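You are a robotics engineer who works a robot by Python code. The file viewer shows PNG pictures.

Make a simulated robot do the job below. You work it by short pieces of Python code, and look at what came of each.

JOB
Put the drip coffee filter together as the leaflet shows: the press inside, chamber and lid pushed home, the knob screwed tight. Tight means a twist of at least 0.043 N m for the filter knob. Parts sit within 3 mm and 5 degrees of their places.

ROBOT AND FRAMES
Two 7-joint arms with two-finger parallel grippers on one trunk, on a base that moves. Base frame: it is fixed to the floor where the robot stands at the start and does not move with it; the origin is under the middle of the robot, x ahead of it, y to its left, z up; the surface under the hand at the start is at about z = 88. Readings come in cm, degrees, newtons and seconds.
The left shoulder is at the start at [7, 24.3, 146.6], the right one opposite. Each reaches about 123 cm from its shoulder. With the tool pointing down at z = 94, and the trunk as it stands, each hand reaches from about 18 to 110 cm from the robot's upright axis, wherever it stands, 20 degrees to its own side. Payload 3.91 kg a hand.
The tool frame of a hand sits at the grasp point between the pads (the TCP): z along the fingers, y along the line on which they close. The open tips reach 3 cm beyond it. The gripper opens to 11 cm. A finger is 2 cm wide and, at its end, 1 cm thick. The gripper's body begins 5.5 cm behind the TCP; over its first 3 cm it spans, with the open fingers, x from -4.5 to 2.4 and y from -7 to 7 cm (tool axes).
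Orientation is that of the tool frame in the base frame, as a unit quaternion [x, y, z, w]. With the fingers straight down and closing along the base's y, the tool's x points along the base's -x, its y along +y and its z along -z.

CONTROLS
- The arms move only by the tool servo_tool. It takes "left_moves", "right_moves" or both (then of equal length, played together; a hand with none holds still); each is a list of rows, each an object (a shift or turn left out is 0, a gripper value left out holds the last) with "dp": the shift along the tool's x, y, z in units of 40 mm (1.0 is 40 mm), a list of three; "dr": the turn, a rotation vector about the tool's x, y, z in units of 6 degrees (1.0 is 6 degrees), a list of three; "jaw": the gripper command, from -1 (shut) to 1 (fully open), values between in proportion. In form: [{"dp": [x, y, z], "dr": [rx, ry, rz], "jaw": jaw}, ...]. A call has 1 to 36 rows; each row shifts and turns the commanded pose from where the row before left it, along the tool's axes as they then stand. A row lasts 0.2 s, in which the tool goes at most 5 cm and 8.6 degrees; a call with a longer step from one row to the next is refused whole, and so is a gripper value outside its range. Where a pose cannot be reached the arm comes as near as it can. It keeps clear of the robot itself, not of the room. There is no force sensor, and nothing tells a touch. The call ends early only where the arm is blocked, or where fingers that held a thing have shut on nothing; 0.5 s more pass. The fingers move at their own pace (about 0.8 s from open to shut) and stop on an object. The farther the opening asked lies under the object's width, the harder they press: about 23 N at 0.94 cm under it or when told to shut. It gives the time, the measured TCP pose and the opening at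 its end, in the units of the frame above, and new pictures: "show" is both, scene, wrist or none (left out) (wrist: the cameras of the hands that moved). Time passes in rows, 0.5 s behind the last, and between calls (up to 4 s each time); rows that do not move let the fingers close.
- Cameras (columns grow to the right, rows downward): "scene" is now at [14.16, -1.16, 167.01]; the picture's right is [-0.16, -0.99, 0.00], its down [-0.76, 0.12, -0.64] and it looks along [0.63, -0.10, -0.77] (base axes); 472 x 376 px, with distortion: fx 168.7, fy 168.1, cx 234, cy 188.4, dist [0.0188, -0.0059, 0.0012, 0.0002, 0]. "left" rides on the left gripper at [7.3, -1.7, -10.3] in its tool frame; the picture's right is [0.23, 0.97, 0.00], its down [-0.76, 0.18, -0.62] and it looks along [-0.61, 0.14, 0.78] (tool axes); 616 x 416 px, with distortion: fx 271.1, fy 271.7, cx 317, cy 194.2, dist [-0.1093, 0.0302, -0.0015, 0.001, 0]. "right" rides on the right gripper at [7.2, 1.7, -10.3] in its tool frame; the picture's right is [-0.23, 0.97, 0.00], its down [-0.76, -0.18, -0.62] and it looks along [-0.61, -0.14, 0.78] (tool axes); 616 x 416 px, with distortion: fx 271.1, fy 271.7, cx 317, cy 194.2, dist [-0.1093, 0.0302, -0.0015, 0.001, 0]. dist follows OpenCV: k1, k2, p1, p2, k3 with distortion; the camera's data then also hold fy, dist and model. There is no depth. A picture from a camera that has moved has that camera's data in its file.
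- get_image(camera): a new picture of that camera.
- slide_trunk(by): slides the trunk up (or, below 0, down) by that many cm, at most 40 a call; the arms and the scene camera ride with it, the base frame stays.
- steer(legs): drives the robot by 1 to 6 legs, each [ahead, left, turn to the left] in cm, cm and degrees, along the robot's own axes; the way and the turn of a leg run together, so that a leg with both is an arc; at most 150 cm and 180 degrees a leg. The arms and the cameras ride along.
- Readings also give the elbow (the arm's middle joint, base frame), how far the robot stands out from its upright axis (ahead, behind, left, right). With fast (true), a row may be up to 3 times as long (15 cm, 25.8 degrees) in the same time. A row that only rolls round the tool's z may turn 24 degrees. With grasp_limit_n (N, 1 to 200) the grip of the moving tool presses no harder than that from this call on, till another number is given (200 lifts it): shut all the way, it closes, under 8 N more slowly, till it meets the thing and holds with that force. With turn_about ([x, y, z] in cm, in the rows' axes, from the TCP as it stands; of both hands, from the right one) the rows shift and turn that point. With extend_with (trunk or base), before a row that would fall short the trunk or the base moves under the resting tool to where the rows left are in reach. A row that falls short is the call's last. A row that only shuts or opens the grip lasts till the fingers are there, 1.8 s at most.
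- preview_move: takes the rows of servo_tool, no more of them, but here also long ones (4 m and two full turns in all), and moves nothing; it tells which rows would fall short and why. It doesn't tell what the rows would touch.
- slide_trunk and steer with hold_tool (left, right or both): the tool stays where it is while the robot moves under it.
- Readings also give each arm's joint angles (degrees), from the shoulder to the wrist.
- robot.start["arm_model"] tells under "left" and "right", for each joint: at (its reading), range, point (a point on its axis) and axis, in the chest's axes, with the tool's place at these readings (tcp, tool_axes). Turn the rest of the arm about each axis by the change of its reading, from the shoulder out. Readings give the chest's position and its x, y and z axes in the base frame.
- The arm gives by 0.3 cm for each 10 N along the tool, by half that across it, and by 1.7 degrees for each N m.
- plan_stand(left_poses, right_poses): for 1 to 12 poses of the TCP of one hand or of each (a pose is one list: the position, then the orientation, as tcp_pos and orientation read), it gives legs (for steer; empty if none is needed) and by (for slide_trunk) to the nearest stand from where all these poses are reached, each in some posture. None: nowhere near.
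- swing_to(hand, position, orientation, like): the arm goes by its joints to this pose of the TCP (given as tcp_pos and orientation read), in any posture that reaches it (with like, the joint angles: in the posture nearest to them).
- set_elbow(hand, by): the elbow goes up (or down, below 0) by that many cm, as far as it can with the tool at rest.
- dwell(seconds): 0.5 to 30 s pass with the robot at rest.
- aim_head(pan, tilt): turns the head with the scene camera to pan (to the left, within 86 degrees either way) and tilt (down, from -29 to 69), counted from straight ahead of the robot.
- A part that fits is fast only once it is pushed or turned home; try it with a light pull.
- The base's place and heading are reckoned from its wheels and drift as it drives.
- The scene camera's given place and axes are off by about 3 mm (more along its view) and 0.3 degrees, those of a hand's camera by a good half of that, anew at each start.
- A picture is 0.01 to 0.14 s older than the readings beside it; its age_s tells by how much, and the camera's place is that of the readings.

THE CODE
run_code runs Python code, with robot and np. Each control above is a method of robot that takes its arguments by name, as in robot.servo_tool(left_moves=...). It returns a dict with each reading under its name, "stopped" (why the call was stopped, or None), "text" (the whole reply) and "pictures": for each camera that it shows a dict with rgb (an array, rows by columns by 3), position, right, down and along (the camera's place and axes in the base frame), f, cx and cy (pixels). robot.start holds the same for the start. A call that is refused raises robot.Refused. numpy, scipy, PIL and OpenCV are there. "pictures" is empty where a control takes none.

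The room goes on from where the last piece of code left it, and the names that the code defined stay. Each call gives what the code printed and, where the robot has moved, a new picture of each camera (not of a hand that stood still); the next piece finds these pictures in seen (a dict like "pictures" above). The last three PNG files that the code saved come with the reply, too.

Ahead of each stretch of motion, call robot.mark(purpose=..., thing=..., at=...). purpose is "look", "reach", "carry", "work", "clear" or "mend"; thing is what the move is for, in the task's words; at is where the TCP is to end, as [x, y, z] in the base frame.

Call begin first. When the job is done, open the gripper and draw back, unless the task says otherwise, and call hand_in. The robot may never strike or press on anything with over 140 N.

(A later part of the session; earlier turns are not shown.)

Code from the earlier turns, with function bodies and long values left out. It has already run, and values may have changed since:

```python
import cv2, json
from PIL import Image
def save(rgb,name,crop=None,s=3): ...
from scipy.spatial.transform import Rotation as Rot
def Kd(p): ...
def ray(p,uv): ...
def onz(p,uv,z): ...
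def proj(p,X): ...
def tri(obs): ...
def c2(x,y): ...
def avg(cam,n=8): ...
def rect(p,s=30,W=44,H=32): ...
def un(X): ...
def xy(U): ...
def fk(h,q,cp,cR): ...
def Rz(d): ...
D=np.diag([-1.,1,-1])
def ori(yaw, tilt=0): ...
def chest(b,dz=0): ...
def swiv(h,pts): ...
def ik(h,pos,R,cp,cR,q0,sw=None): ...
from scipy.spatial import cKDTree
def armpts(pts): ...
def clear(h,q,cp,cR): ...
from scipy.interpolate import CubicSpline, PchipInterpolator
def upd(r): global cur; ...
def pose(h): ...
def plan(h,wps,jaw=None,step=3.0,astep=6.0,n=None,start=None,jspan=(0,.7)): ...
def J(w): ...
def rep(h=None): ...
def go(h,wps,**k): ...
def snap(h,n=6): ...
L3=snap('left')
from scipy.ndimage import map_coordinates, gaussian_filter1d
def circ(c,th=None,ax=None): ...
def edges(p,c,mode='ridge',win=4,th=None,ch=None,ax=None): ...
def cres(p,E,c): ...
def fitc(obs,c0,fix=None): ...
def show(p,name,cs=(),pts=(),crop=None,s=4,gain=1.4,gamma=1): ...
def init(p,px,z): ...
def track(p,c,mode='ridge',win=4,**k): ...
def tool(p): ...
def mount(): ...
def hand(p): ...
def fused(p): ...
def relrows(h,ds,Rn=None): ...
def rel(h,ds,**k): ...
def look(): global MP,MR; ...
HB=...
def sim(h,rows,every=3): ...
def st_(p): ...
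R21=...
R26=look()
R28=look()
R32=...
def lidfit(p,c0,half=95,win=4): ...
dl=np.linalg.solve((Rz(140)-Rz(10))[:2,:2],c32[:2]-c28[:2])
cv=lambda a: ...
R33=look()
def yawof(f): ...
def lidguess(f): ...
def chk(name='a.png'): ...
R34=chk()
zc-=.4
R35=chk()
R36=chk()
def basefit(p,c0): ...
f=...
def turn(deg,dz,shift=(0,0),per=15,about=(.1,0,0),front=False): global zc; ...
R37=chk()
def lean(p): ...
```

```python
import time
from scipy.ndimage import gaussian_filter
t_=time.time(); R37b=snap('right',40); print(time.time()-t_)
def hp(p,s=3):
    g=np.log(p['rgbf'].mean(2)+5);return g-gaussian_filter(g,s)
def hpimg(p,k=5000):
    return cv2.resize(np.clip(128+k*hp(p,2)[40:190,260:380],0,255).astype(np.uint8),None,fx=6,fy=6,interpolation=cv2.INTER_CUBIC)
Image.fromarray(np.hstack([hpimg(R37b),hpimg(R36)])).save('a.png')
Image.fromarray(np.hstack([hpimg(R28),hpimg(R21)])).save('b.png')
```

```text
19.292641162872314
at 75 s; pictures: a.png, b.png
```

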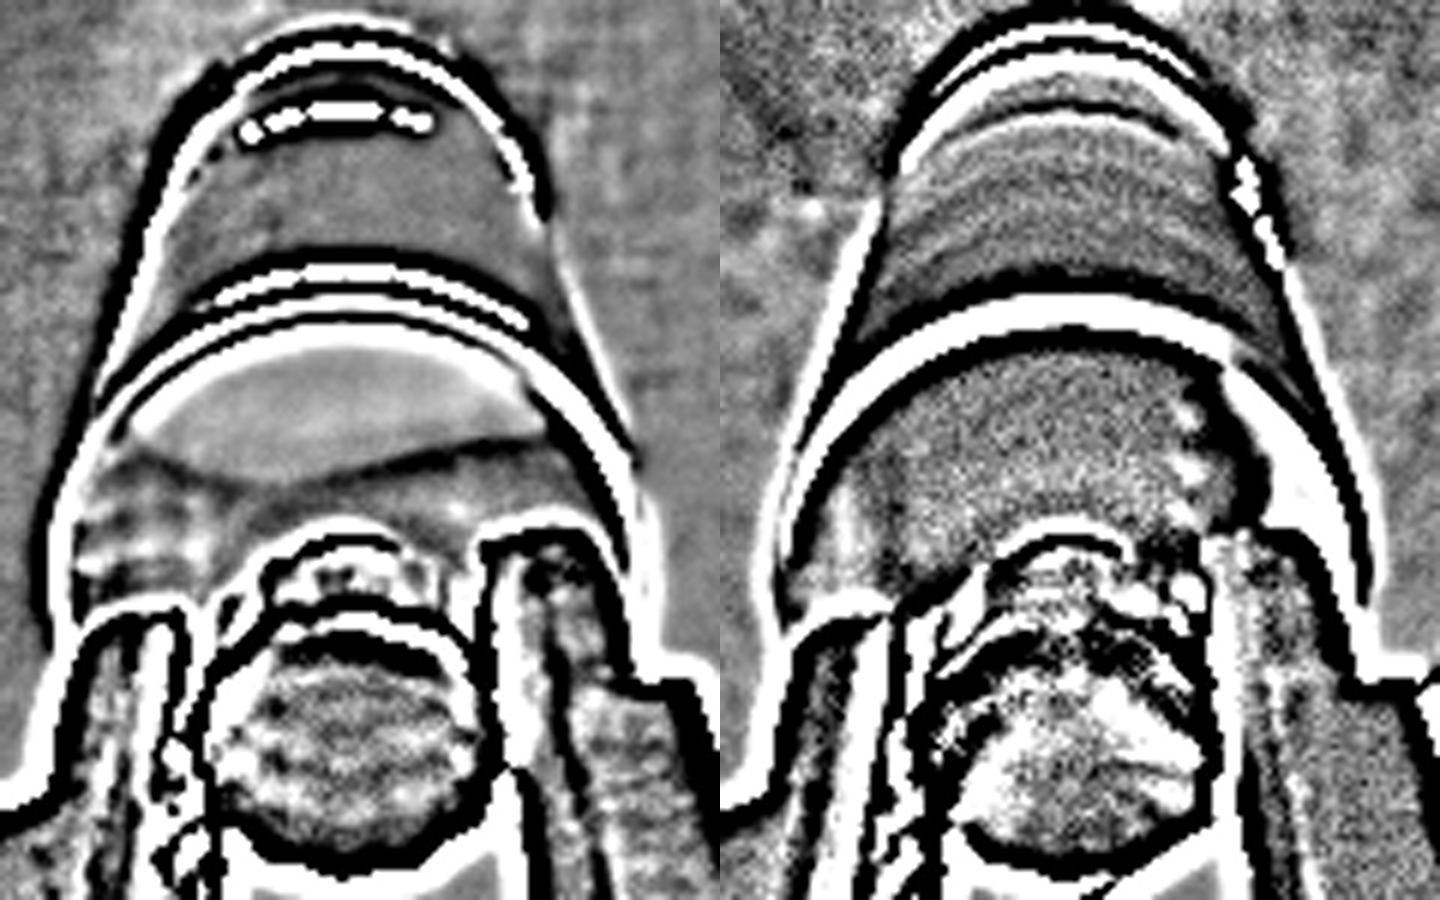

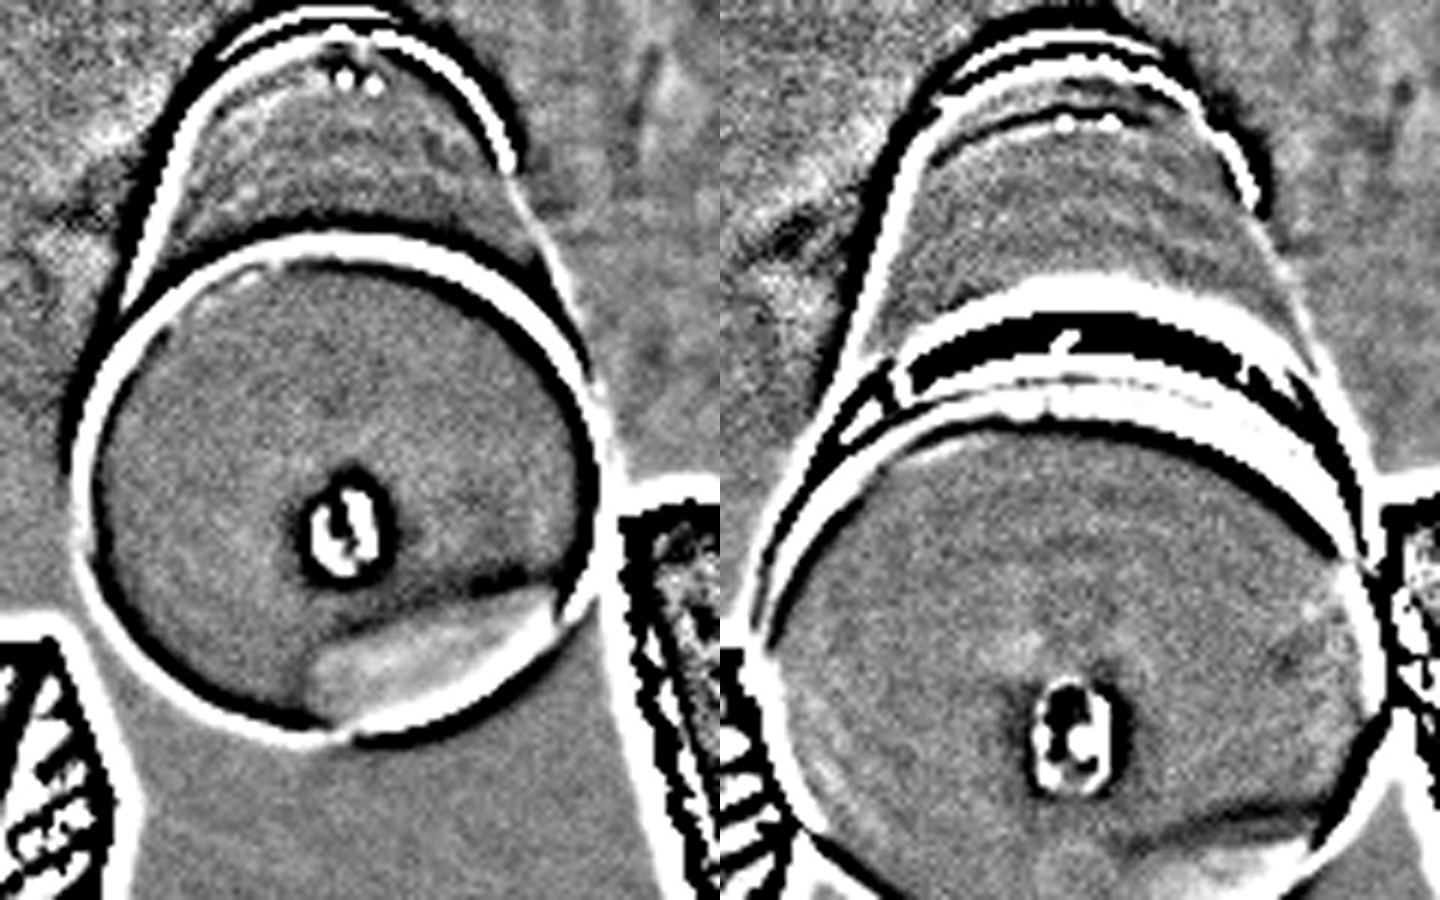

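```python
AN=np.radians(np.arange(0,360,1.5))
def unwrap(p,c=None):
    f=fused(p);y=yawof(f)
    if c is None:c,_,_,_=lidfit(p,lidguess(f),half=85)
    b,_=basefit(p,c);ln=c[:2]-b[:2]-Rz(y)[:2,:2]@np.array([-.075,.034])
    g=np.log(p['rgbf'].mean(2)+5);d=f['position'][:2]-c[:2];a=np.arctan2(d[1],d[0]);da=np.abs((AN-a+np.pi)%(2*np.pi)-np.pi)
    out=[]
    zs=np.arange(100.3,95.2,-.1);X=np.array([np.c_[c[0]-ln[0]*(101.87-z)/12.9+2.95*np.cos(AN),c[1]-ln[1]*(101.87-z)/12.9+2.95*np.sin(AN),z+0*AN] for z in zs])
    rs=np.arange(2.5,1.2,-.025);Y=np.array([np.c_[c[0]+r*np.cos(AN),c[1]+r*np.sin(AN),102.1+0*AN] for r in rs])
    for Z,lim,s in((X,48,6),(Y,75,4)):
        uv=proj(f,Z.reshape(-1,3));I=map_coordinates(g,[uv[:,1],uv[:,0]],order=3).reshape(Z.shape[:2])
        t=np.linspace(-1,1,len(I));I=I-np.polynomial.polynomial.polyval(t,np.polynomial.polynomial.polyfit(t,I,3)).T
        I=I-gaussian_filter1d(I,s,axis=0,mode='reflect');I=gaussian_filter1d(I,2,axis=1,mode='wrap');I[:,da>np.radians(lim)]=np.nan;out.append(I)
    return out
U={k:unwrap(p) for k,p in dict(r26=R26,r28=R28,r32=R32,r33=R33,r35=R35,r36=R36,r37=R37b).items()}
def sheet(U,name,k=(12000,20000)):
    rows=[np.vstack([np.hstack([np.nan_to_num(128+k[0]*a[:50],nan=0),np.nan_to_num(128+k[1]*b[:50],nan=0)]),np.full((2,480),255)]) for a,b in U.values()]
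    Image.fromarray(cv2.resize(np.clip(np.vstack(rows),0,255).astype(np.uint8),None,fx=3,fy=3)).save(name)
sheet(U,'a.png')
def corr(a,b):
    o=[]
    for s in range(240):
        bb=np.roll(b,s,1);m=~np.isnan(a+bb)
        o.append(np.corrcoef(np.clip(a[m],-.01,.01),np.clip(bb[m],-.01,.01))[0,1] if m[0].sum()>22 else np.nan)
    return np.array(o)
def cmp(k1,k2):
    s=k1+' '+k2
    for i in(0,1):
        o=corr(U[k1][i],U[k2][i]);s+=' | at0 %.2f best %.2f at cw %.0f'%(o[0],np.nanmax(o),np.nanargmax(o)*1.5)
    print(s)
for a,b in [('r26','r28'),('r33','r35'),('r32','r36'),('r35','r36'),('r26','r37'),('r28','r37'),('r36','r37'),('r32','r37'),('r35','r37')]:cmp(a,b)
```

```text
r26 r28 | at0 -0.22 best 0.39 at cw 54 | at0 0.05 best 0.18 at cw 70
r33 r35 | at0 0.06 best 0.22 at cw 60 | at0 0.41 best 0.44 at cw 4
r32 r36 | at0 0.26 best 0.66 at cw 27 | at0 -0.13 best 0.28 at cw 142
r35 r36 | at0 nan best 0.53 at cw 147 | at0 nan best 0.37 at cw 32
r26 r37 | at0 0.04 best 0.09 at cw 70 | at0 -0.08 best 0.28 at cw 104
r28 r37 | at0 -0.45 best 0.39 at cw 99 | at0 -0.02 best 0.20 at cw 105
r36 r37 | at0 nan best 0.36 at cw 168 | at0 nan best 0.37 at cw 222
r32 r37 | at0 nan best 0.27 at cw 213 | at0 nan best 0.28 at cw 105
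r35 r37 | at0 nan best 0.34 at cw 284 | at0 nan best 0.30 at cw 321
at 75 s; pictures: a.png
```

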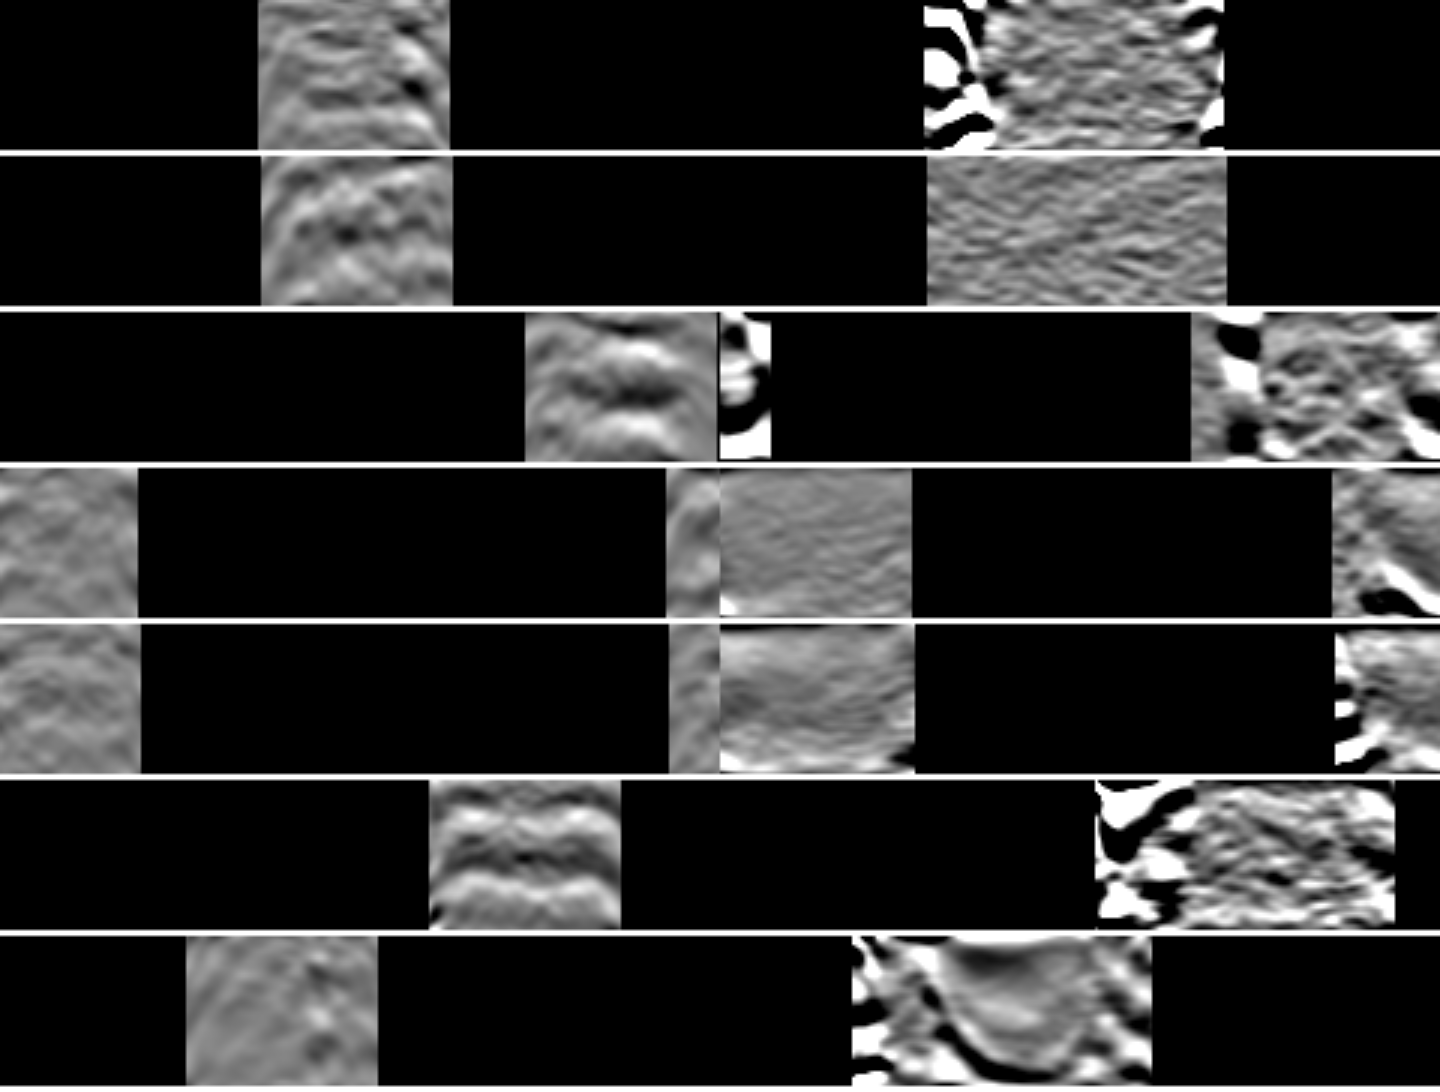

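```python
r=turn(98,.25,shift=(-.03,-.02),front=True)
R38=chk();lean(R38)
```

```text
right tcp [ 96.49  -2.47 106.11] yaw -123.95 z-axis(deg) [ 0.155 -0.047] w 2.61 q [  40.9   25.1  -35.7   90.6   43.  -110.1  158.5] elbow un [-29.253  16.151 111.05 ] leaf 11.7 wall 18.8 sw -48
t 76.5 stopped None chest [13.98, 17.68, 146.6] out [91.8, 27.0, 72.0, 54.9]
fused tcp [ 96.499  -2.458 106.156] tilt [ 0.163 -0.067] yaw -123.86
zc 105.63435080270547 lid [ 96.59   -2.486 101.87    2.95 ] 0.09255740676047097 [ 96.601  -2.475 101.928   2.95 ] knob [ 96.505  -2.579 101.976] shift [0.085 0.093] true lid [96.589 -2.317]
lid in hand [ 0.1    0.06  -4.711  2.95 ] [-0.04   0.082 -4.231  2.95 ]
lid [96.589 -2.317] lean (top - base) [0.049 0.067] 0.08
at 77 s; pictures: scene, right, a.png
```

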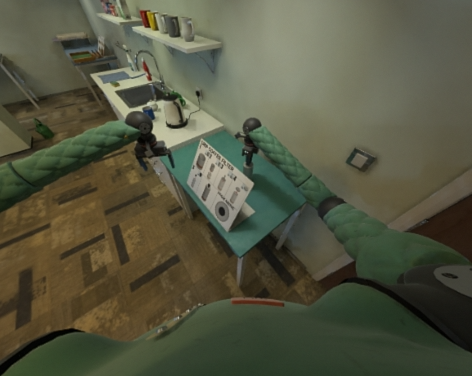

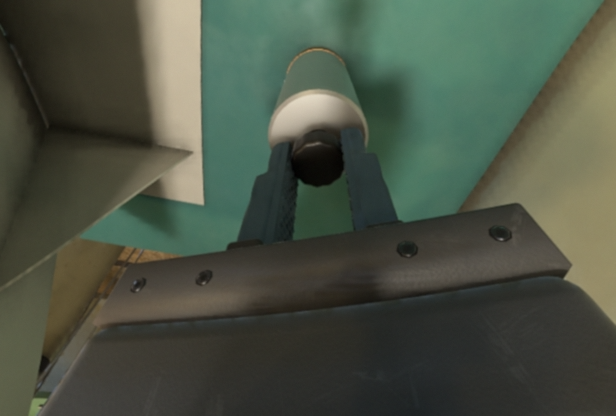

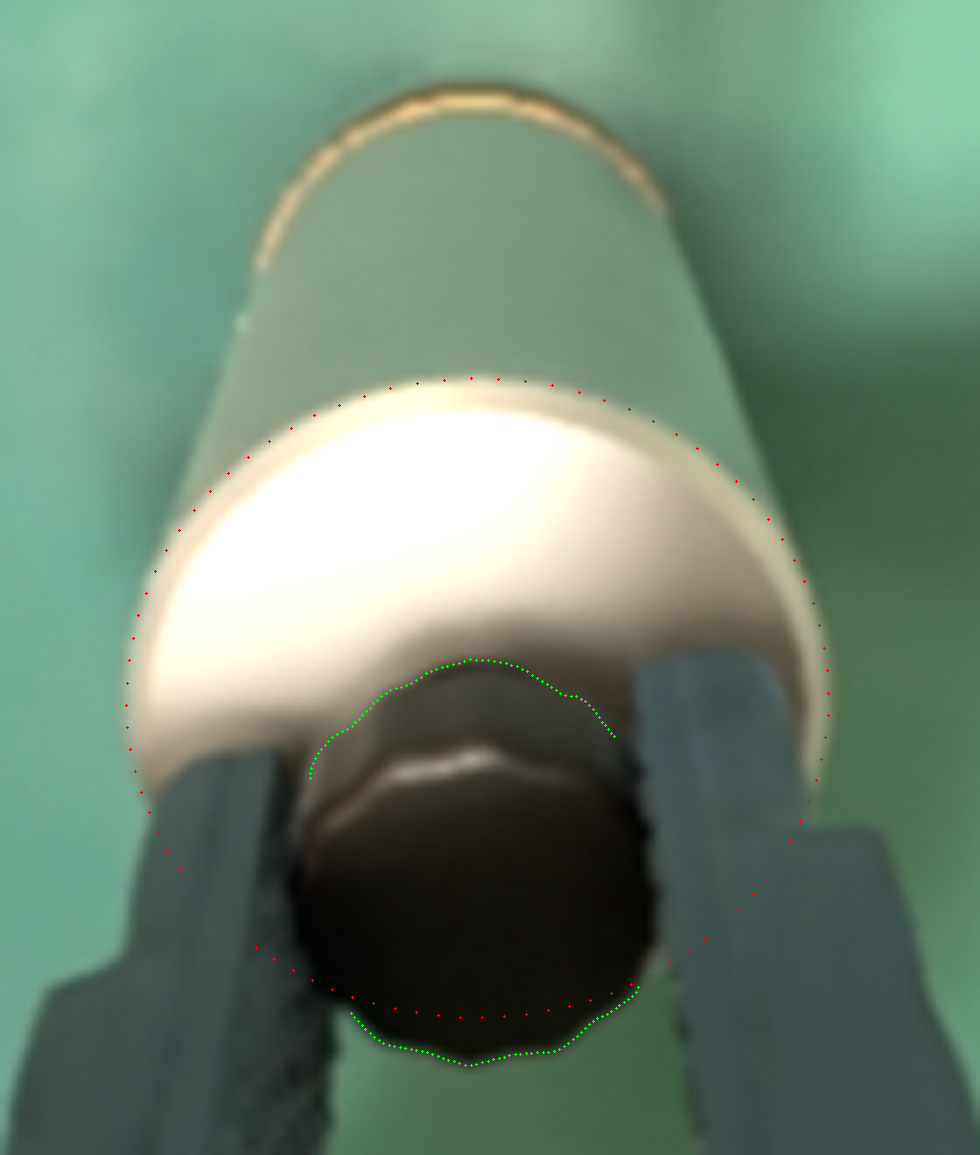

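```python
AX=np.array([96.53,-2.45]);dirh=Rz(65)@np.array([1.,0,0])
tR,RR_=st_(R38);yR=yawof(fused(R38));tL,RL=pose('left')
def clean(rows):
    for w in rows: w['dr']=[0.,0.,w['dr'][2]]
    return rows
back=np.array([*AX,0])-9*dirh
p1=np.array([tR[0],tR[1],106.1])
rA=clean(plan('right',[(p1+[0,0,2.6],ori(yR+12)),([95.3,-5.2,109.6],ori(-25)),(back+[0,0,109],ori(65))],start=(p1,ori(yR)),step=1.2,astep=15,n=16))
lA=clean(plan('left',[(xy([33,-22,120.5]),ori(90)),(xy([30,-13,122]),ori(185))],start=(tL,ori(0)),step=1.2,astep=15,n=16))
rB=plan('right',[(back+[0,0,100.9],ori(65,88))],start=(back+[0,0,109],ori(65)),n=15)
lB=clean(plan('left',[(xy([25,1,122]),ori(235)),(xy([21,12.5,120.5]),ori(275))],start=(xy([30,-13,122]),ori(185)),step=1.2,astep=15,n=15))
print(max(abs(w['dr'][2])*6 for w in rA+lA+lB),max(np.linalg.norm(w['dr'])*6 for w in rB))
sim('right',rA+rB+[{'dp':[0,0,7.5/4]}],4)
lC=plan('left',[([*AX,106.2],None)],start=(xy([21,12.5,120.5]),ori(275)),n=1)
sim('left',lA+lB+lC+[{'dr':[0,0,5]}]*11,4)
print(robot.preview_move(right_moves=rA+rB+[{'dp':[0,0,7.5/4]},{},{},{}],left_moves=lA+lB+lC+[{'dr':[0,0,110/6]}]*3)['text'])
```

```text
16.940208020311772 7.525655644241741
0 [ 19.8  15.2 106.4] [  41.   24.  -36.   88.   43. -110.  157.] err 0.00 hand-leaf 7.7 arm-leaf 11.7 wall 19.0 sw -48 [-28.2  16.  111.2]
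4 [ 19.6  15.4 109.1] [  45.   27.  -40.   90.   48. -109.  127.] err 0.00 hand-leaf 8.4 arm-leaf 13.9 wall 16.4 sw -44 [-28.3  18.6 114. ]
8 [ 17.4  17.1 109.6] [  50.   35.  -50.   92.   58. -103.   64.] err 0.00 hand-leaf 8.8 arm-leaf 17.2 wall 11.1 sw -32 [-31.3  23.9 119.1]
12 [ 13.9  19.4 109.3] [ 54.  42. -58.  95.  64. -97.  -0.] err 0.00 hand-leaf 11.6 arm-leaf 18.9 wall 7.2 sw -22 [-35.2  27.8 123.6]
16 [ 12.5  20.4 108.9] [ 54.  45. -59.  96.  66. -94. -22.] err 0.00 hand-leaf 12.2 arm-leaf 19.7 wall 6.3 sw -20 [-37.2  28.7 124.6]
20 [ 12.5  20.4 106.7] [ 43.  48. -48.  98.  73. -74. -29.] err 0.00 hand-leaf 13.7 arm-leaf 21.8 wall 7.2 sw -24 [-44.   27.8 120.4]
24 [ 12.5  20.4 103.9] [ 27.  46. -33.  95.  92. -53. -51.] err 0.00 hand-leaf 16.2 arm-leaf 24.4 wall 7.6 sw -30 [-50.   23.5 113.4]
28 [ 12.5  20.4 101.3] [ 16.  34. -17.  87. 116. -54. -81.] err 0.00 hand-leaf 18.4 arm-leaf 28.2 wall 5.7 sw -46 [-49.8  13.9 103.9]
31 [ 18.7  16.1 100.6] [ 19.  27. -18.  82. 116. -52. -85.] err 0.00 hand-leaf 14.9 arm-leaf 23.6 wall 9.9 sw -52 [-44.1  10.6 101.8]
0 [ 34.3 -27.3 116.2] [  66.   48.  -71.  105. -105.   95. -123.] err 0.00 hand-leaf 18.5 arm-leaf 29.4 wall 64.3 sw -12 [ 25.2 -76.4 132.2]
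4 [ 33.6 -24.3 119.2] [  65.   44.  -66.  104. -106.  100.  -71.] err 0.00 hand-leaf 17.4 arm-leaf 29.1 wall 61.3 sw -17 [ 25.6 -73.1 130.8]
8 [ 32.4 -19.8 121.1] [  62.   37.  -59.  102. -110.  107.   -9.] err 0.00 hand-leaf 17.9 arm-leaf 27.5 wall 56.8 sw -25 [ 25.3 -67.6 127.2]
12 [ 30.7 -14.8 121.9] [  57.   28.  -50.  100. -117.  115.   43.] err 0.00 hand-leaf 11.0 arm-leaf 25.4 wall 51.7 sw -36 [ 23.3 -60.4 121.8]
16 [ 29.9 -12.6 122. ] [  57.   26.  -51.   98. -118.  115.   62.] err 0.00 hand-leaf 8.5 arm-leaf 24.5 wall 49.6 sw -37 [ 23.1 -58.3 121.7]
20 [ 27.4  -5.7 122. ] [  59.   19.  -52.   94. -121.  115.   89.] err 0.00 hand-leaf 4.7 arm-leaf 22.3 wall 42.6 sw -39 [ 22.2 -51.5 121.7]
24 [ 24.4   3.1 121.9] [  60.    9.  -53.   86. -125.  115.  120.] err 0.00 hand-leaf 4.7 arm-leaf 19.2 wall 33.9 sw -42 [ 19.6 -42.9 121.8]
28 [ 21.6  11.1 120.7] [  59.   -1.  -50.   76. -134.  115.  146.] err 0.00 hand-leaf 8.3 arm-leaf 14.9 wall 25.8 sw -49 [ 14.9 -34.9 121.2]
32 [ 20.   15.3 106.2] [  59.   -1.  -63.   66. -130.   99.  121.] err 0.00 hand-leaf 7.9 arm-leaf 4.9 wall 21.7 sw -39 [ 13.7 -34.1 120.1]
36 [ 20.   15.3 106.2] [  67.    2.  -77.   66. -116.   91.    6.] err 0.00 hand-leaf 10.2 arm-leaf 6.9 wall 21.7 sw -22 [ 17.6 -34.7 126.2]
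40 [ 20.   15.3 106.2] [  73.    2.  -87.   66. -106.   85. -111.] err 0.00 hand-leaf 7.7 arm-leaf 8.3 wall 21.7 sw -11 [ 19.4 -34.5 130.8]
42 [ 20.   15.3 106.2] [  75.    2.  -91.   66. -103.   83. -171.] err 0.00 hand-leaf 5.8 arm-leaf 8.8 wall 21.7 sw -7 [ 19.8 -34.3 132.5]
every row is in reach
at 77 s; pictures: scene
```

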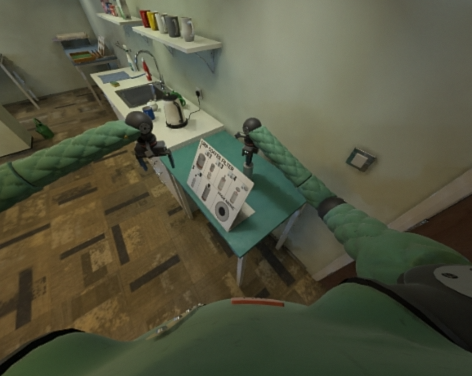

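```python
robot.mark(purpose='reach',thing='filter body (right hand, to hold it) and filter knob (left hand)',at=[95.9,-3.8,100.8])
pre=relrows('right',[[0,0,.47]])+[{'jaw':J(5)}]
rA[1]['jaw']=J(9);lA[4]['jaw']=J(5)
r=upd(robot.servo_tool(right_moves=pre+rA+rB,left_moves=[{},{}]+lA+lB));rep()
R39=snap('right');L4=snap('left')
f=fused(R39);print(f['tcp'],f['R'])
cs=[[*AX,101.87,2.95],[*AX,104.5,1.4],[*AX,102.1,.87]]
show(f,'a.png',cs,crop=(200,120,440,300),s=5,gain=1.6)
show(L4,'b.png',cs,crop=(180,0,420,180),s=5,gain=1.8)
```

```text
Traceback (most recent call last):
  File "code55", line 5, in <module>
    r=upd(robot.servo_tool(right_moves=pre+rA+rB,left_moves=[{},{}]+lA+lB));rep()
          ~~~~~~~~~~~~~~~~^^^^^^^^^^^^^^^^^^^^^^^^^^^^^^^^^^^^^^^^^^^^^^^^
Refused: row 5 steps farther than a row can; nothing moved
at 77 s; pictures: scene
```

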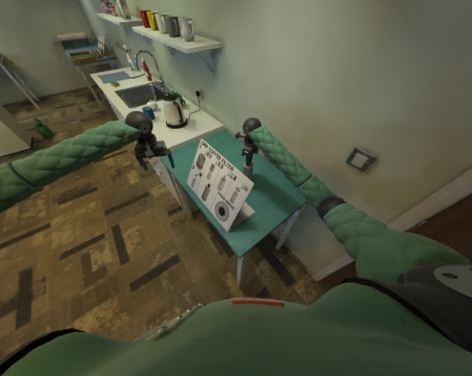

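```python
def prof(n,a,b,e):
    i=np.arange(n)+.5;w=np.clip(np.minimum(i-a,b-i)/e,0,1);return np.r_[0,np.cumsum(w)]/w.sum()
def torows(Pp,RR): return [{'dp':(RR[i].T@(Pp[i+1]-Pp[i])/4).tolist(),'dr':(np.degrees(Rot.from_matrix(RR[i].T@RR[i+1]).as_rotvec())/6).tolist()} for i in range(len(Pp)-1)]
n=36
yw=yR+(65-yR)*prof(n,0,32,4);tlt=88*prof(n,14,36,4)
PR_=p1+np.outer(prof(n,0,6,2),[0,0,3.3])+np.outer(prof(n,4,20,4),[*(back[:2]-p1[:2]),0])+np.outer(prof(n,18,36,4),[0,0,-8.5])
RRr=[ori(a,b) for a,b in zip(yw,tlt)];rA=torows(PR_,RRr)
wl=np.array([tL,xy([33,-21,120.5]),xy([30,-12,122]),xy([25,1,122]),xy([21,12.5,120.5])]);sl=np.r_[0,np.cumsum(np.linalg.norm(np.diff(wl,axis=0),axis=1))]
PL_=PchipInterpolator(sl,wl)(prof(n,4,36,8)*sl[-1]);RRl=[ori(a) for a in 272*prof(n,0,36,3)];lA=torows(PL_,RRl)
print([max(np.linalg.norm(w['dr'])*6 for w in x) for x in(rA,lA)],[max(np.linalg.norm(w['dp'])*4 for w in x) for x in(rA,lA)])
HW=np.vstack([HB,[[x,y,z] for x in(-4,4) for y in(-4,4) for z in(-16,-22)]])
print('hand-hand',np.round([cKDTree(a+HW@b.T).query(c_+HW@d.T)[0].min() for a,b,c_,d in zip(PR_,RRr,PL_,RRl)]))
sim('right',rA,4);sim('left',lA,4)
print(robot.preview_move(right_moves=rA,left_moves=lA)['text'])
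```

```text
[np.float64(8.32869137885809), np.float64(8.242424242424288)] [np.float64(0.8250000000000028), np.float64(1.8725104382985114)]
hand-hand [31. 31. 31. 31. 30. 29. 29. 28. 29. 29. 28. 26. 25. 24. 23. 23. 23. 22. 22. 20. 19. 17. 17. 15. 15. 15. 15. 16. 17. 18. 18. 18. 18. 17. 17. 17. 17.]
0 [ 19.8  15.2 106.3] [  41.   24.  -36.   88.   42. -110.  157.] err 0.00 hand-leaf 7.7 arm-leaf 11.7 wall 19.1 sw -49 [-28.2  15.9 111.1]
4 [ 19.8  15.3 109.2] [  44.   26.  -37.   90.   46. -111.  139.] err 0.00 hand-leaf 8.3 arm-leaf 13.2 wall 17.5 sw -46 [-27.9  17.5 112.9]
8 [ 18.   16.5 109.4] [  45.   30.  -40.   91.   50. -109.  114.] err 0.00 hand-leaf 8.8 arm-leaf 15.3 wall 15.1 sw -42 [-30.   19.9 114.4]
12 [ 15.6  18.3 109.4] [  45.   34.  -42.   93.   53. -107.   88.] err 0.00 hand-leaf 9.5 arm-leaf 17.5 wall 12.8 sw -38 [-32.7  22.2 115.8]
16 [ 13.2  19.9 109.4] [  45.   39.  -46.   98.   53. -102.   63.] err 0.00 hand-leaf 10.3 arm-leaf 18.2 wall 10.1 sw -32 [-36.5  24.9 117.9]
20 [ 12.5  20.4 108.7] [ 42.  47. -49. 106.  45. -81.  41.] err 0.00 hand-leaf 11.4 arm-leaf 15.6 wall 7.9 sw -26 [-43.2  27.1 119.2]
24 [ 12.5  20.4 106.4] [ 35.  53. -48. 107.  50. -49.  13.] err 0.00 hand-leaf 13.4 arm-leaf 16.5 wall 7.5 sw -20 [-50.3  27.5 119.5]
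28 [ 12.5  20.4 103.9] [ 27.  50. -39.  97.  99. -37. -52.] err 0.00 hand-leaf 16.0 arm-leaf 23.5 wall 8.7 sw -23 [-52.4  25.  115.7]
32 [ 12.5  20.4 101.6] [ 18.  39. -24.  87. 122. -49. -84.] err 0.00 hand-leaf 18.3 arm-leaf 28.0 wall 5.7 sw -38 [-50.9  17.3 106.8]
35 [ 12.5  20.4 100.9] [ 16.  36. -20.  85. 126. -52. -89.] err 0.00 hand-leaf 18.5 arm-leaf 29.0 wall 5.6 sw -42 [-50.2  15.  104.7]
0 [ 34.4 -27.5 116. ] [  66.   48.  -72.  105. -105.   94. -125.] err 0.00 hand-leaf 18.6 arm-leaf 29.4 wall 64.4 sw -12 [ 25.1 -76.6 132.2]
4 [ 34.4 -27.4 116.1] [  62.   47.  -65.  105. -107.   98.  -98.] err 0.00 hand-leaf 18.4 arm-leaf 29.4 wall 64.4 sw -17 [ 24.4 -76.1 129.4]
8 [ 34.  -25.3 118.1] [  61.   44.  -62.  104. -108.  102.  -65.] err 0.00 hand-leaf 17.8 arm-leaf 29.0 wall 62.2 sw -20 [ 24.6 -73.6 128.1]
12 [ 32.7 -20.  120.8] [  62.   37.  -59.  102. -110.  106.  -30.] err 0.00 hand-leaf 16.3 arm-leaf 27.4 wall 57.0 sw -25 [ 25.2 -67.8 126.9]
16 [ 30.4 -13.1 122. ] [  63.   30.  -58.   98. -112.  109.    6.] err 0.00 hand-leaf 12.2 arm-leaf 24.7 wall 50.1 sw -29 [ 25.2 -60.6 126.1]
20 [ 27.9  -6.3 122. ] [  63.   22.  -59.   94. -115.  110.   41.] err 0.00 hand-leaf 5.1 arm-leaf 22.4 wall 43.3 sw -32 [ 24.3 -53.6 125.2]
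24 [ 25.2   0.6 122. ] [  62.   14.  -56.   88. -120.  113.   74.] err 0.00 hand-leaf 6.5 arm-leaf 20.8 wall 36.4 sw -37 [ 21.7 -46.2 123.6]
28 [ 22.9   7.3 121.4] [  61.    5.  -53.   81. -127.  114.  105.] err 0.00 hand-leaf 4.5 arm-leaf 17.3 wall 29.7 sw -43 [ 18.1 -39.1 122.3]
32 [ 21.4  11.6 120.7] [  59.   -1.  -49.   76. -135.  115.  135.] err 0.00 hand-leaf 8.0 arm-leaf 14.6 wall 25.4 sw -50 [ 14.4 -34.3 121. ]
35 [ 21.1  12.5 120.5] [  59.   -3.  -49.   74. -136.  115.  146.] err 0.00 hand-leaf 9.6 arm-leaf 14.1 wall 24.5 sw -51 [ 13.7 -33.3 120.9]
every row is in reach
at 77 s; pictures: scene
```

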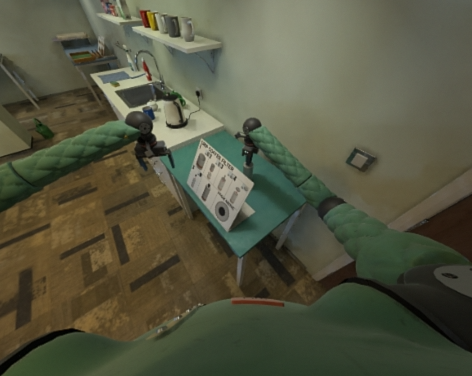

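```python
robot.mark(purpose='clear',thing='filter knob',at=[96.5,-2.45,106.2])
r=upd(robot.servo_tool(right_moves=pre))
robot.mark(purpose='reach',thing='chamber (right hand, to hold it) and filter knob (left hand)',at=[95.9,-3.8,100.8])
rA[10]['jaw']=J(9);lA[10]['jaw']=J(5)
r=upd(robot.servo_tool(right_moves=rA,left_moves=lA));rep()
R39=snap('right');L4=snap('left')
f=fused(R39);print(f['tcp'],f['R'])
cs=[[*AX,101.87,2.95],[*AX,104.5,1.4],[*AX,102.1,.87]]
show(f,'a.png',cs,crop=(200,0,440,180),s=5,gain=1.6)
show(L4,'b.png',cs,crop=(180,0,420,180),s=5,gain=1.8)
```

```text
left tcp [ 96.28   0.23 120.64] yaw -88.06 z-axis(deg) [-0.242 -0.085] w 4.96 q [  71.7    6.   -69.8   77.4 -112.5  102.4  157.5] elbow un [ 21.246 -37.546 130.79 ] leaf 19.0 wall 24.9 sw -25
right tcp [ 92.74 -10.62 100.89] yaw 64.93 z-axis(deg) [24.255 51.859] w 9.02 q [ 19.3  42.8 -30.9  87.4 137.7 -44.6 -94.6] elbow un [-52.132  20.084 109.   ] leaf 28.3 wall 6.1 sw -31
t 85.8 stopped None chest [14.2, 16.95, 146.59] out [89.4, 27.0, 35.0, 69.7]
[ 92.747 -10.679 100.799] [[-0.02  -0.906  0.423]
 [-0.034  0.424  0.905]
 [-0.999  0.004 -0.04 ]]
at 86 s; pictures: scene, right, left, a.png, b.png
```

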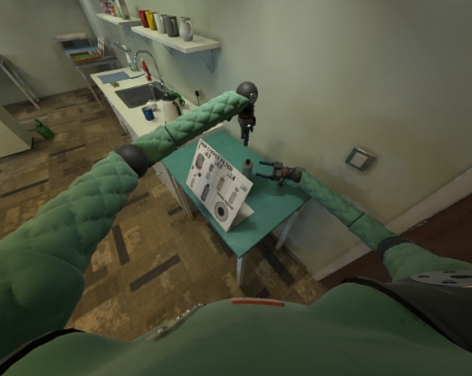

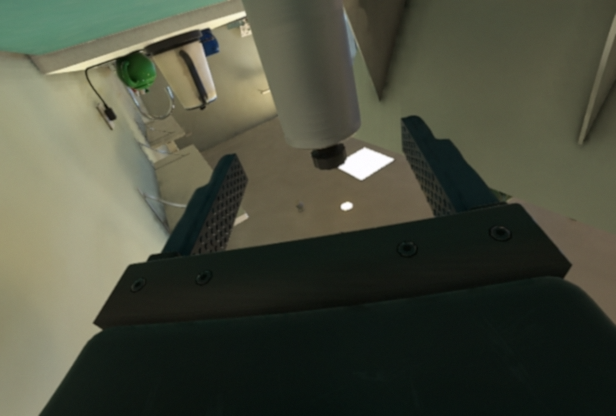

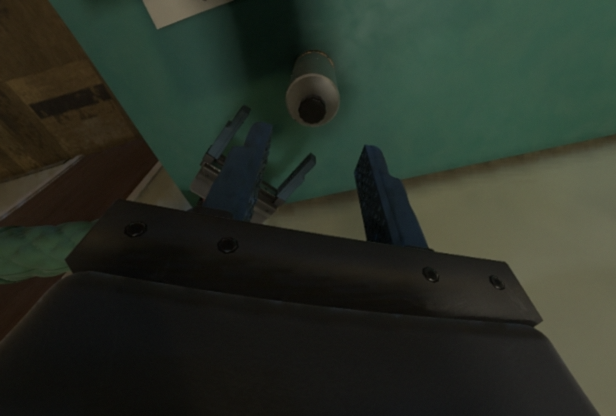

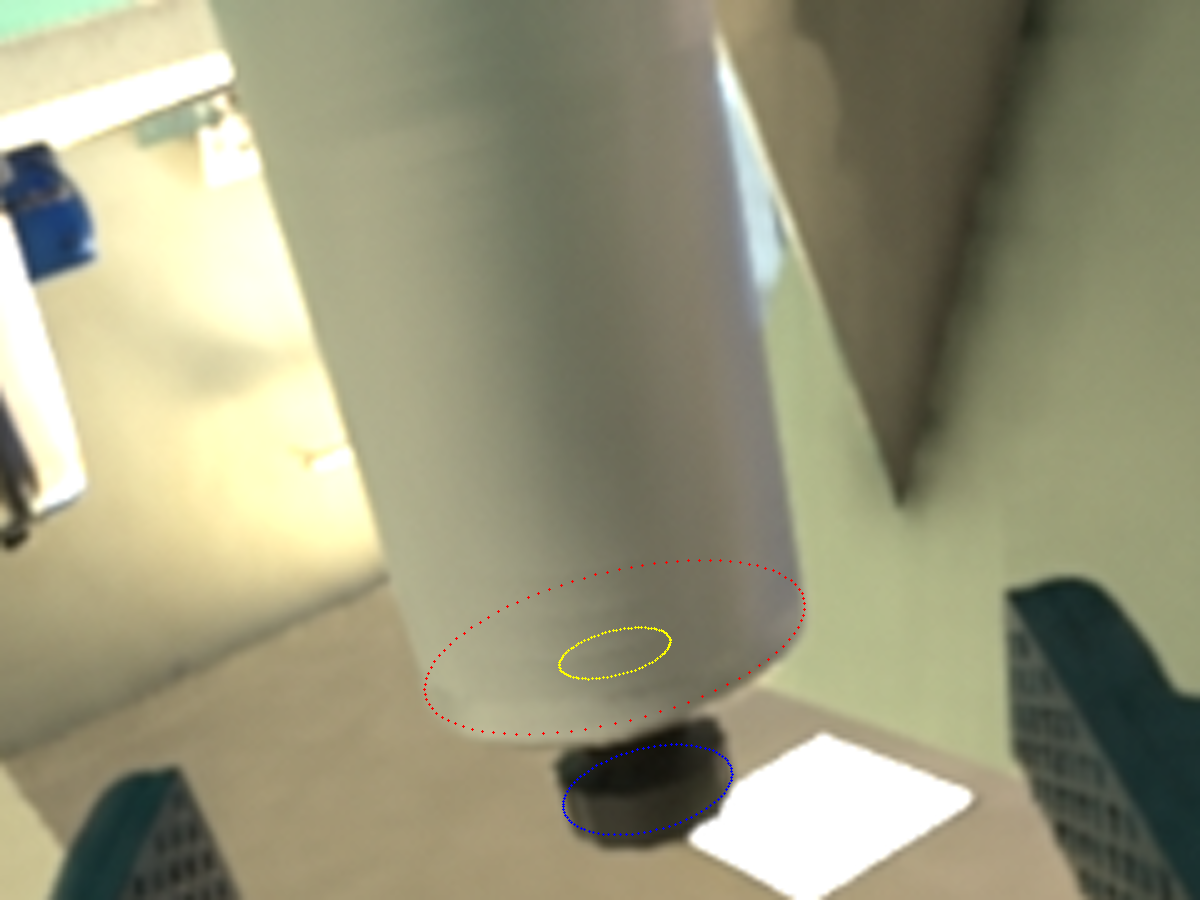

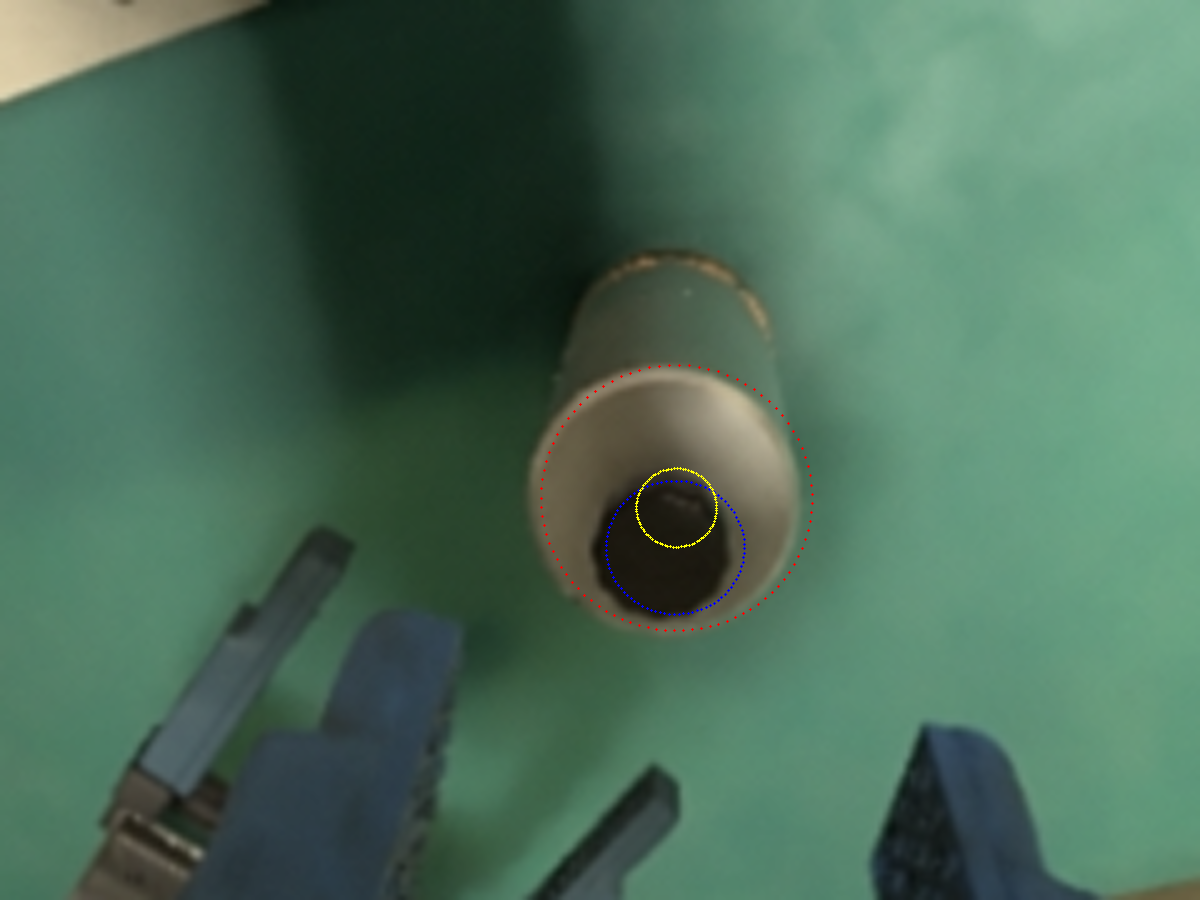

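```python
f=fused(R39)
tgt=np.array([*AX,100.95])-1.4*dirh+np.array([.08,-.04,0])
rr=plan('right',[(tgt,ori(65,88))],start=(f['tcp'],f['R']),n=8)
ll=plan('left',[([96.4,-2.3,109.6],ori(272))],n=8)
print(robot.preview_move(right_moves=rr+[{},{},{},{}],left_moves=ll+[{'dp':[0,0,.85]}]+[{'dr':[0,0,105/6]}]*3)['text'])
r=upd(robot.servo_tool(right_moves=rr+[{},{'jaw':-1}],left_moves=ll+[{},{}]));rep()
R40=snap('right');L5=snap('left',12)
show(fused(R40),'a.png',cs,crop=(180,60,480,260),s=4,gain=1.6)
show(L5,'b.png',cs,crop=(230,70,400,200),s=7,gain=2.2)
```

```text
every row is in reach
left tcp [ 96.33  -2.26 109.54] yaw -88.05 z-axis(deg) [ 0.165 -0.159] w 4.96 q [  66.9    3.4  -74.    71.6 -117.1   95.   155.6] elbow un [ 18.512 -36.068 126.58 ] leaf 9.9 wall 22.7 sw -25
right tcp [ 95.98  -3.65 101.01] yaw 64.93 z-axis(deg) [24.27  51.882] w 5.83 q [ 23.6  37.3 -34.2  85.2 133.9 -41.6 -92.7] elbow un [-46.591  18.23  107.49 ] leaf 24.1 wall 10.5 sw -36
t 89.0 stopped None chest [14.22, 17.0, 146.56] out [89.4, 27.0, 32.4, 65.6]
at 89 s; pictures: scene, right, left, a.png, b.png
```

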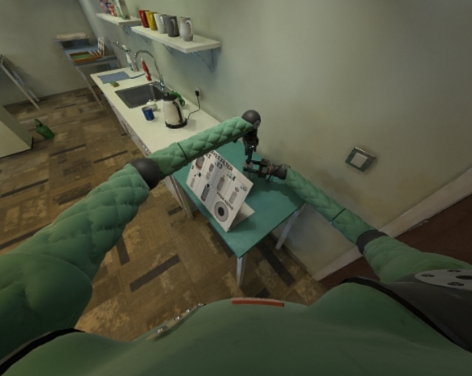

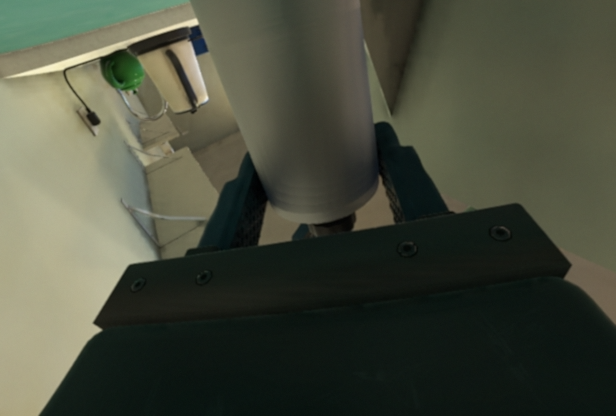

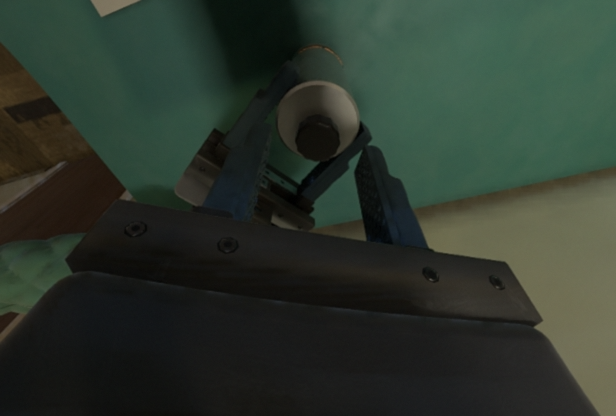

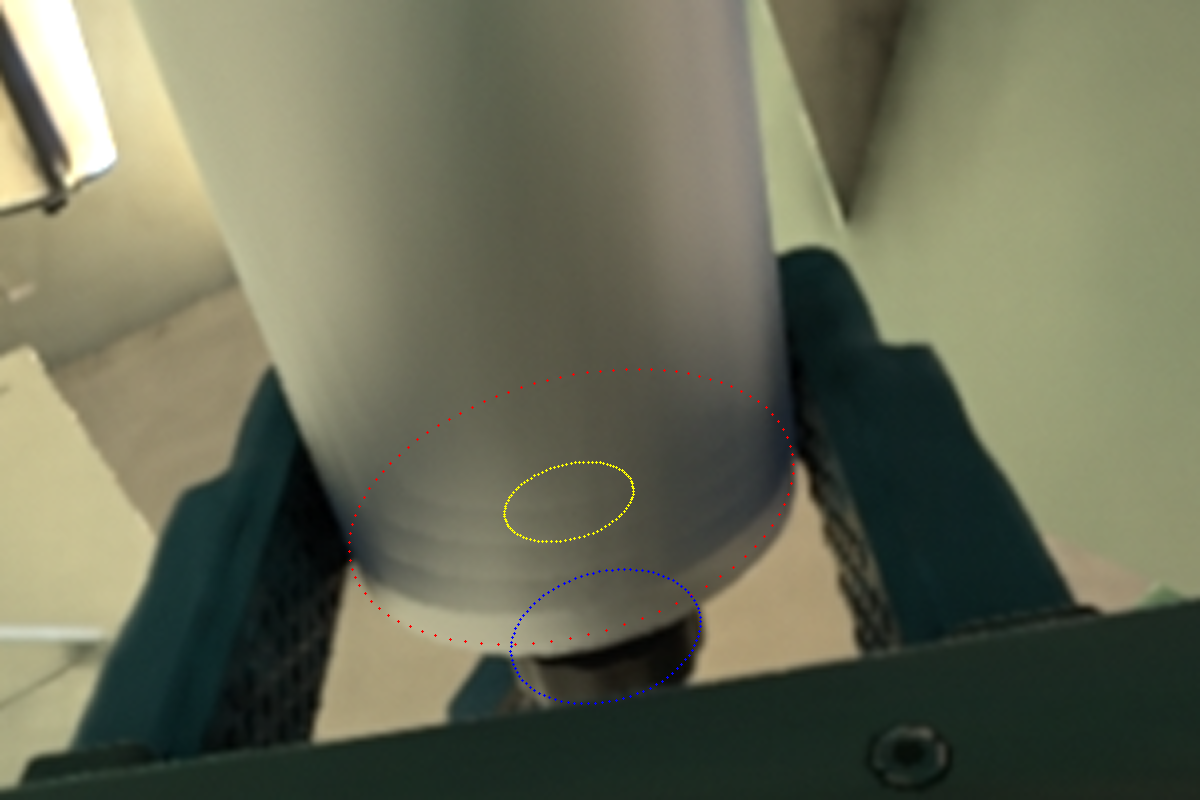

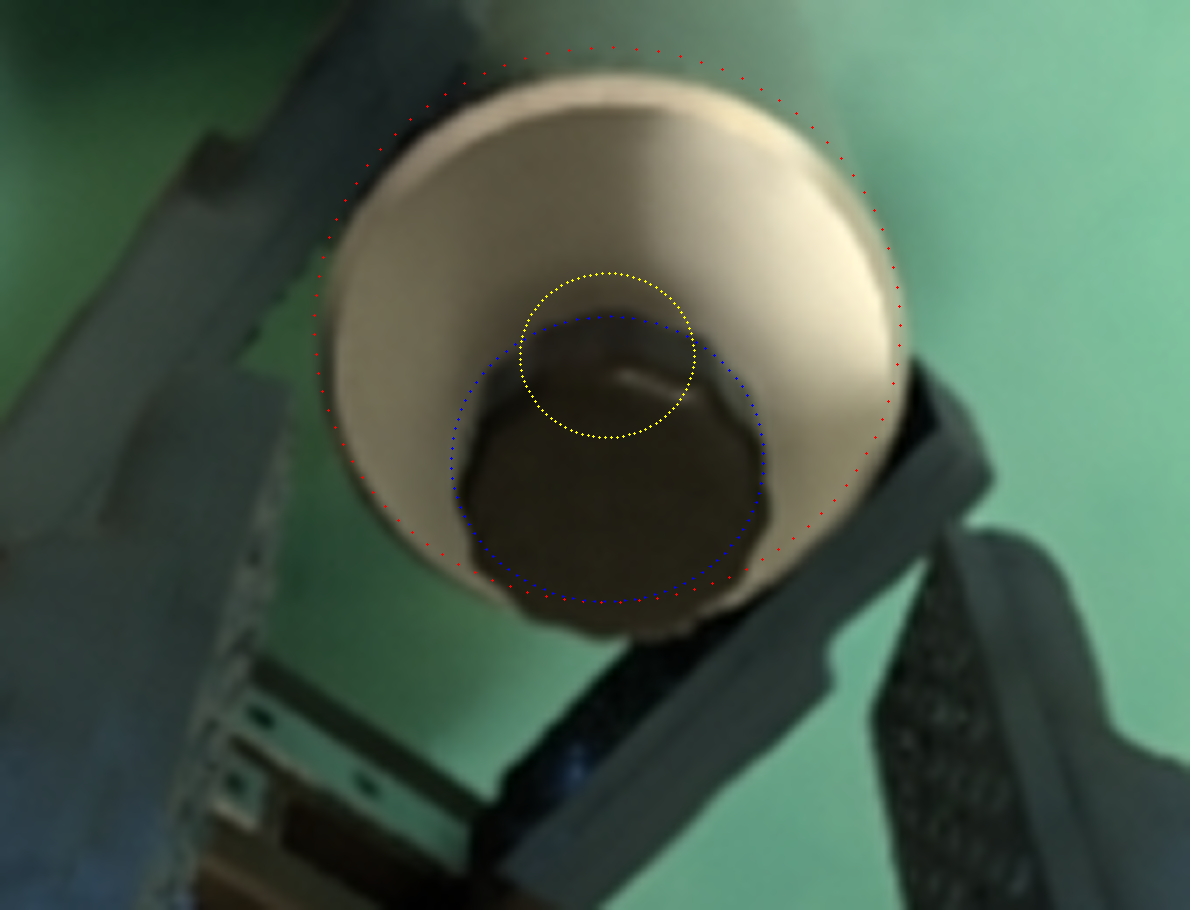

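```python
ALLL=[L3,L4,L5]
def lmount():
    qs=[tool(p) for p in ALLL]
    return (np.sum([q['position'] for q in qs],0)+2*np.array([7.3,-1.7,-10.3]))/(len(qs)+2),Rot.from_matrix([np.array([q['right'],q['down'],q['along']]).T for q in qs]).mean().as_matrix()
LMP,LMR=lmount();print(LMP)
def lhand(p):
    q=dict(p);q['position']=D@LMP
    for i,k in enumerate(('right','down','along')):q[k]=D@LMR[:,i]
    return q
h=lhand(L5);c=np.array([.3,.2,-7.7,2.95])
for w in(6,3,2):
    E=edges(h,c,'down',w,th=np.radians(np.linspace(35,325,100)),ch=[1,-.75,0]);c,e=fitc([(h,E)],c,{3:2.95})
print('lid in left hand',c,e,fitc([(h,E)],c,{2:101.87-109.54}));cL5=c
VL=np.array([230,70])+(np.array([(458,497),(472,568),(525,622),(605,644),(688,634),(747,589),(772,520)],float)+.5)/7-.5
k,_=fitc([(h,VL)],[.3,.2,c[2]+2.6,1.4],{2:c[2]+2.6});X=onz(h,VL,k[2]);print(k,np.degrees(np.arctan2(X[:,1]-k[1],X[:,0]-k[0])))
show(lhand(L4),'a.png',[np.array([[x,y,-3.1] for x in np.linspace(-1,1,9) for y in(-2.48,2.48)])],crop=(230,105,410,215),s=7,gain=2.5)
show(lhand(L3),'b.png',[np.array([[x,y,-3.1] for x in np.linspace(-1,1,9) for y in(-5.52,5.52)])],crop=(170,95,460,215),s=5,gain=2.5)
```

```text
[  7.327  -1.701 -10.429]
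lid in left hand [ 0.356  0.145 -7.668  2.95 ] 0.24560849985989108 (array([ 0.357,  0.145, -7.67 ,  2.95 ]), np.float64(0.24562036387300923))
[ 0.591  0.208 -5.068  1.439] [-83.469 -53.929 -23.693   8.961  41.414  70.429 100.452]
at 89 s; pictures: a.png, b.png
```

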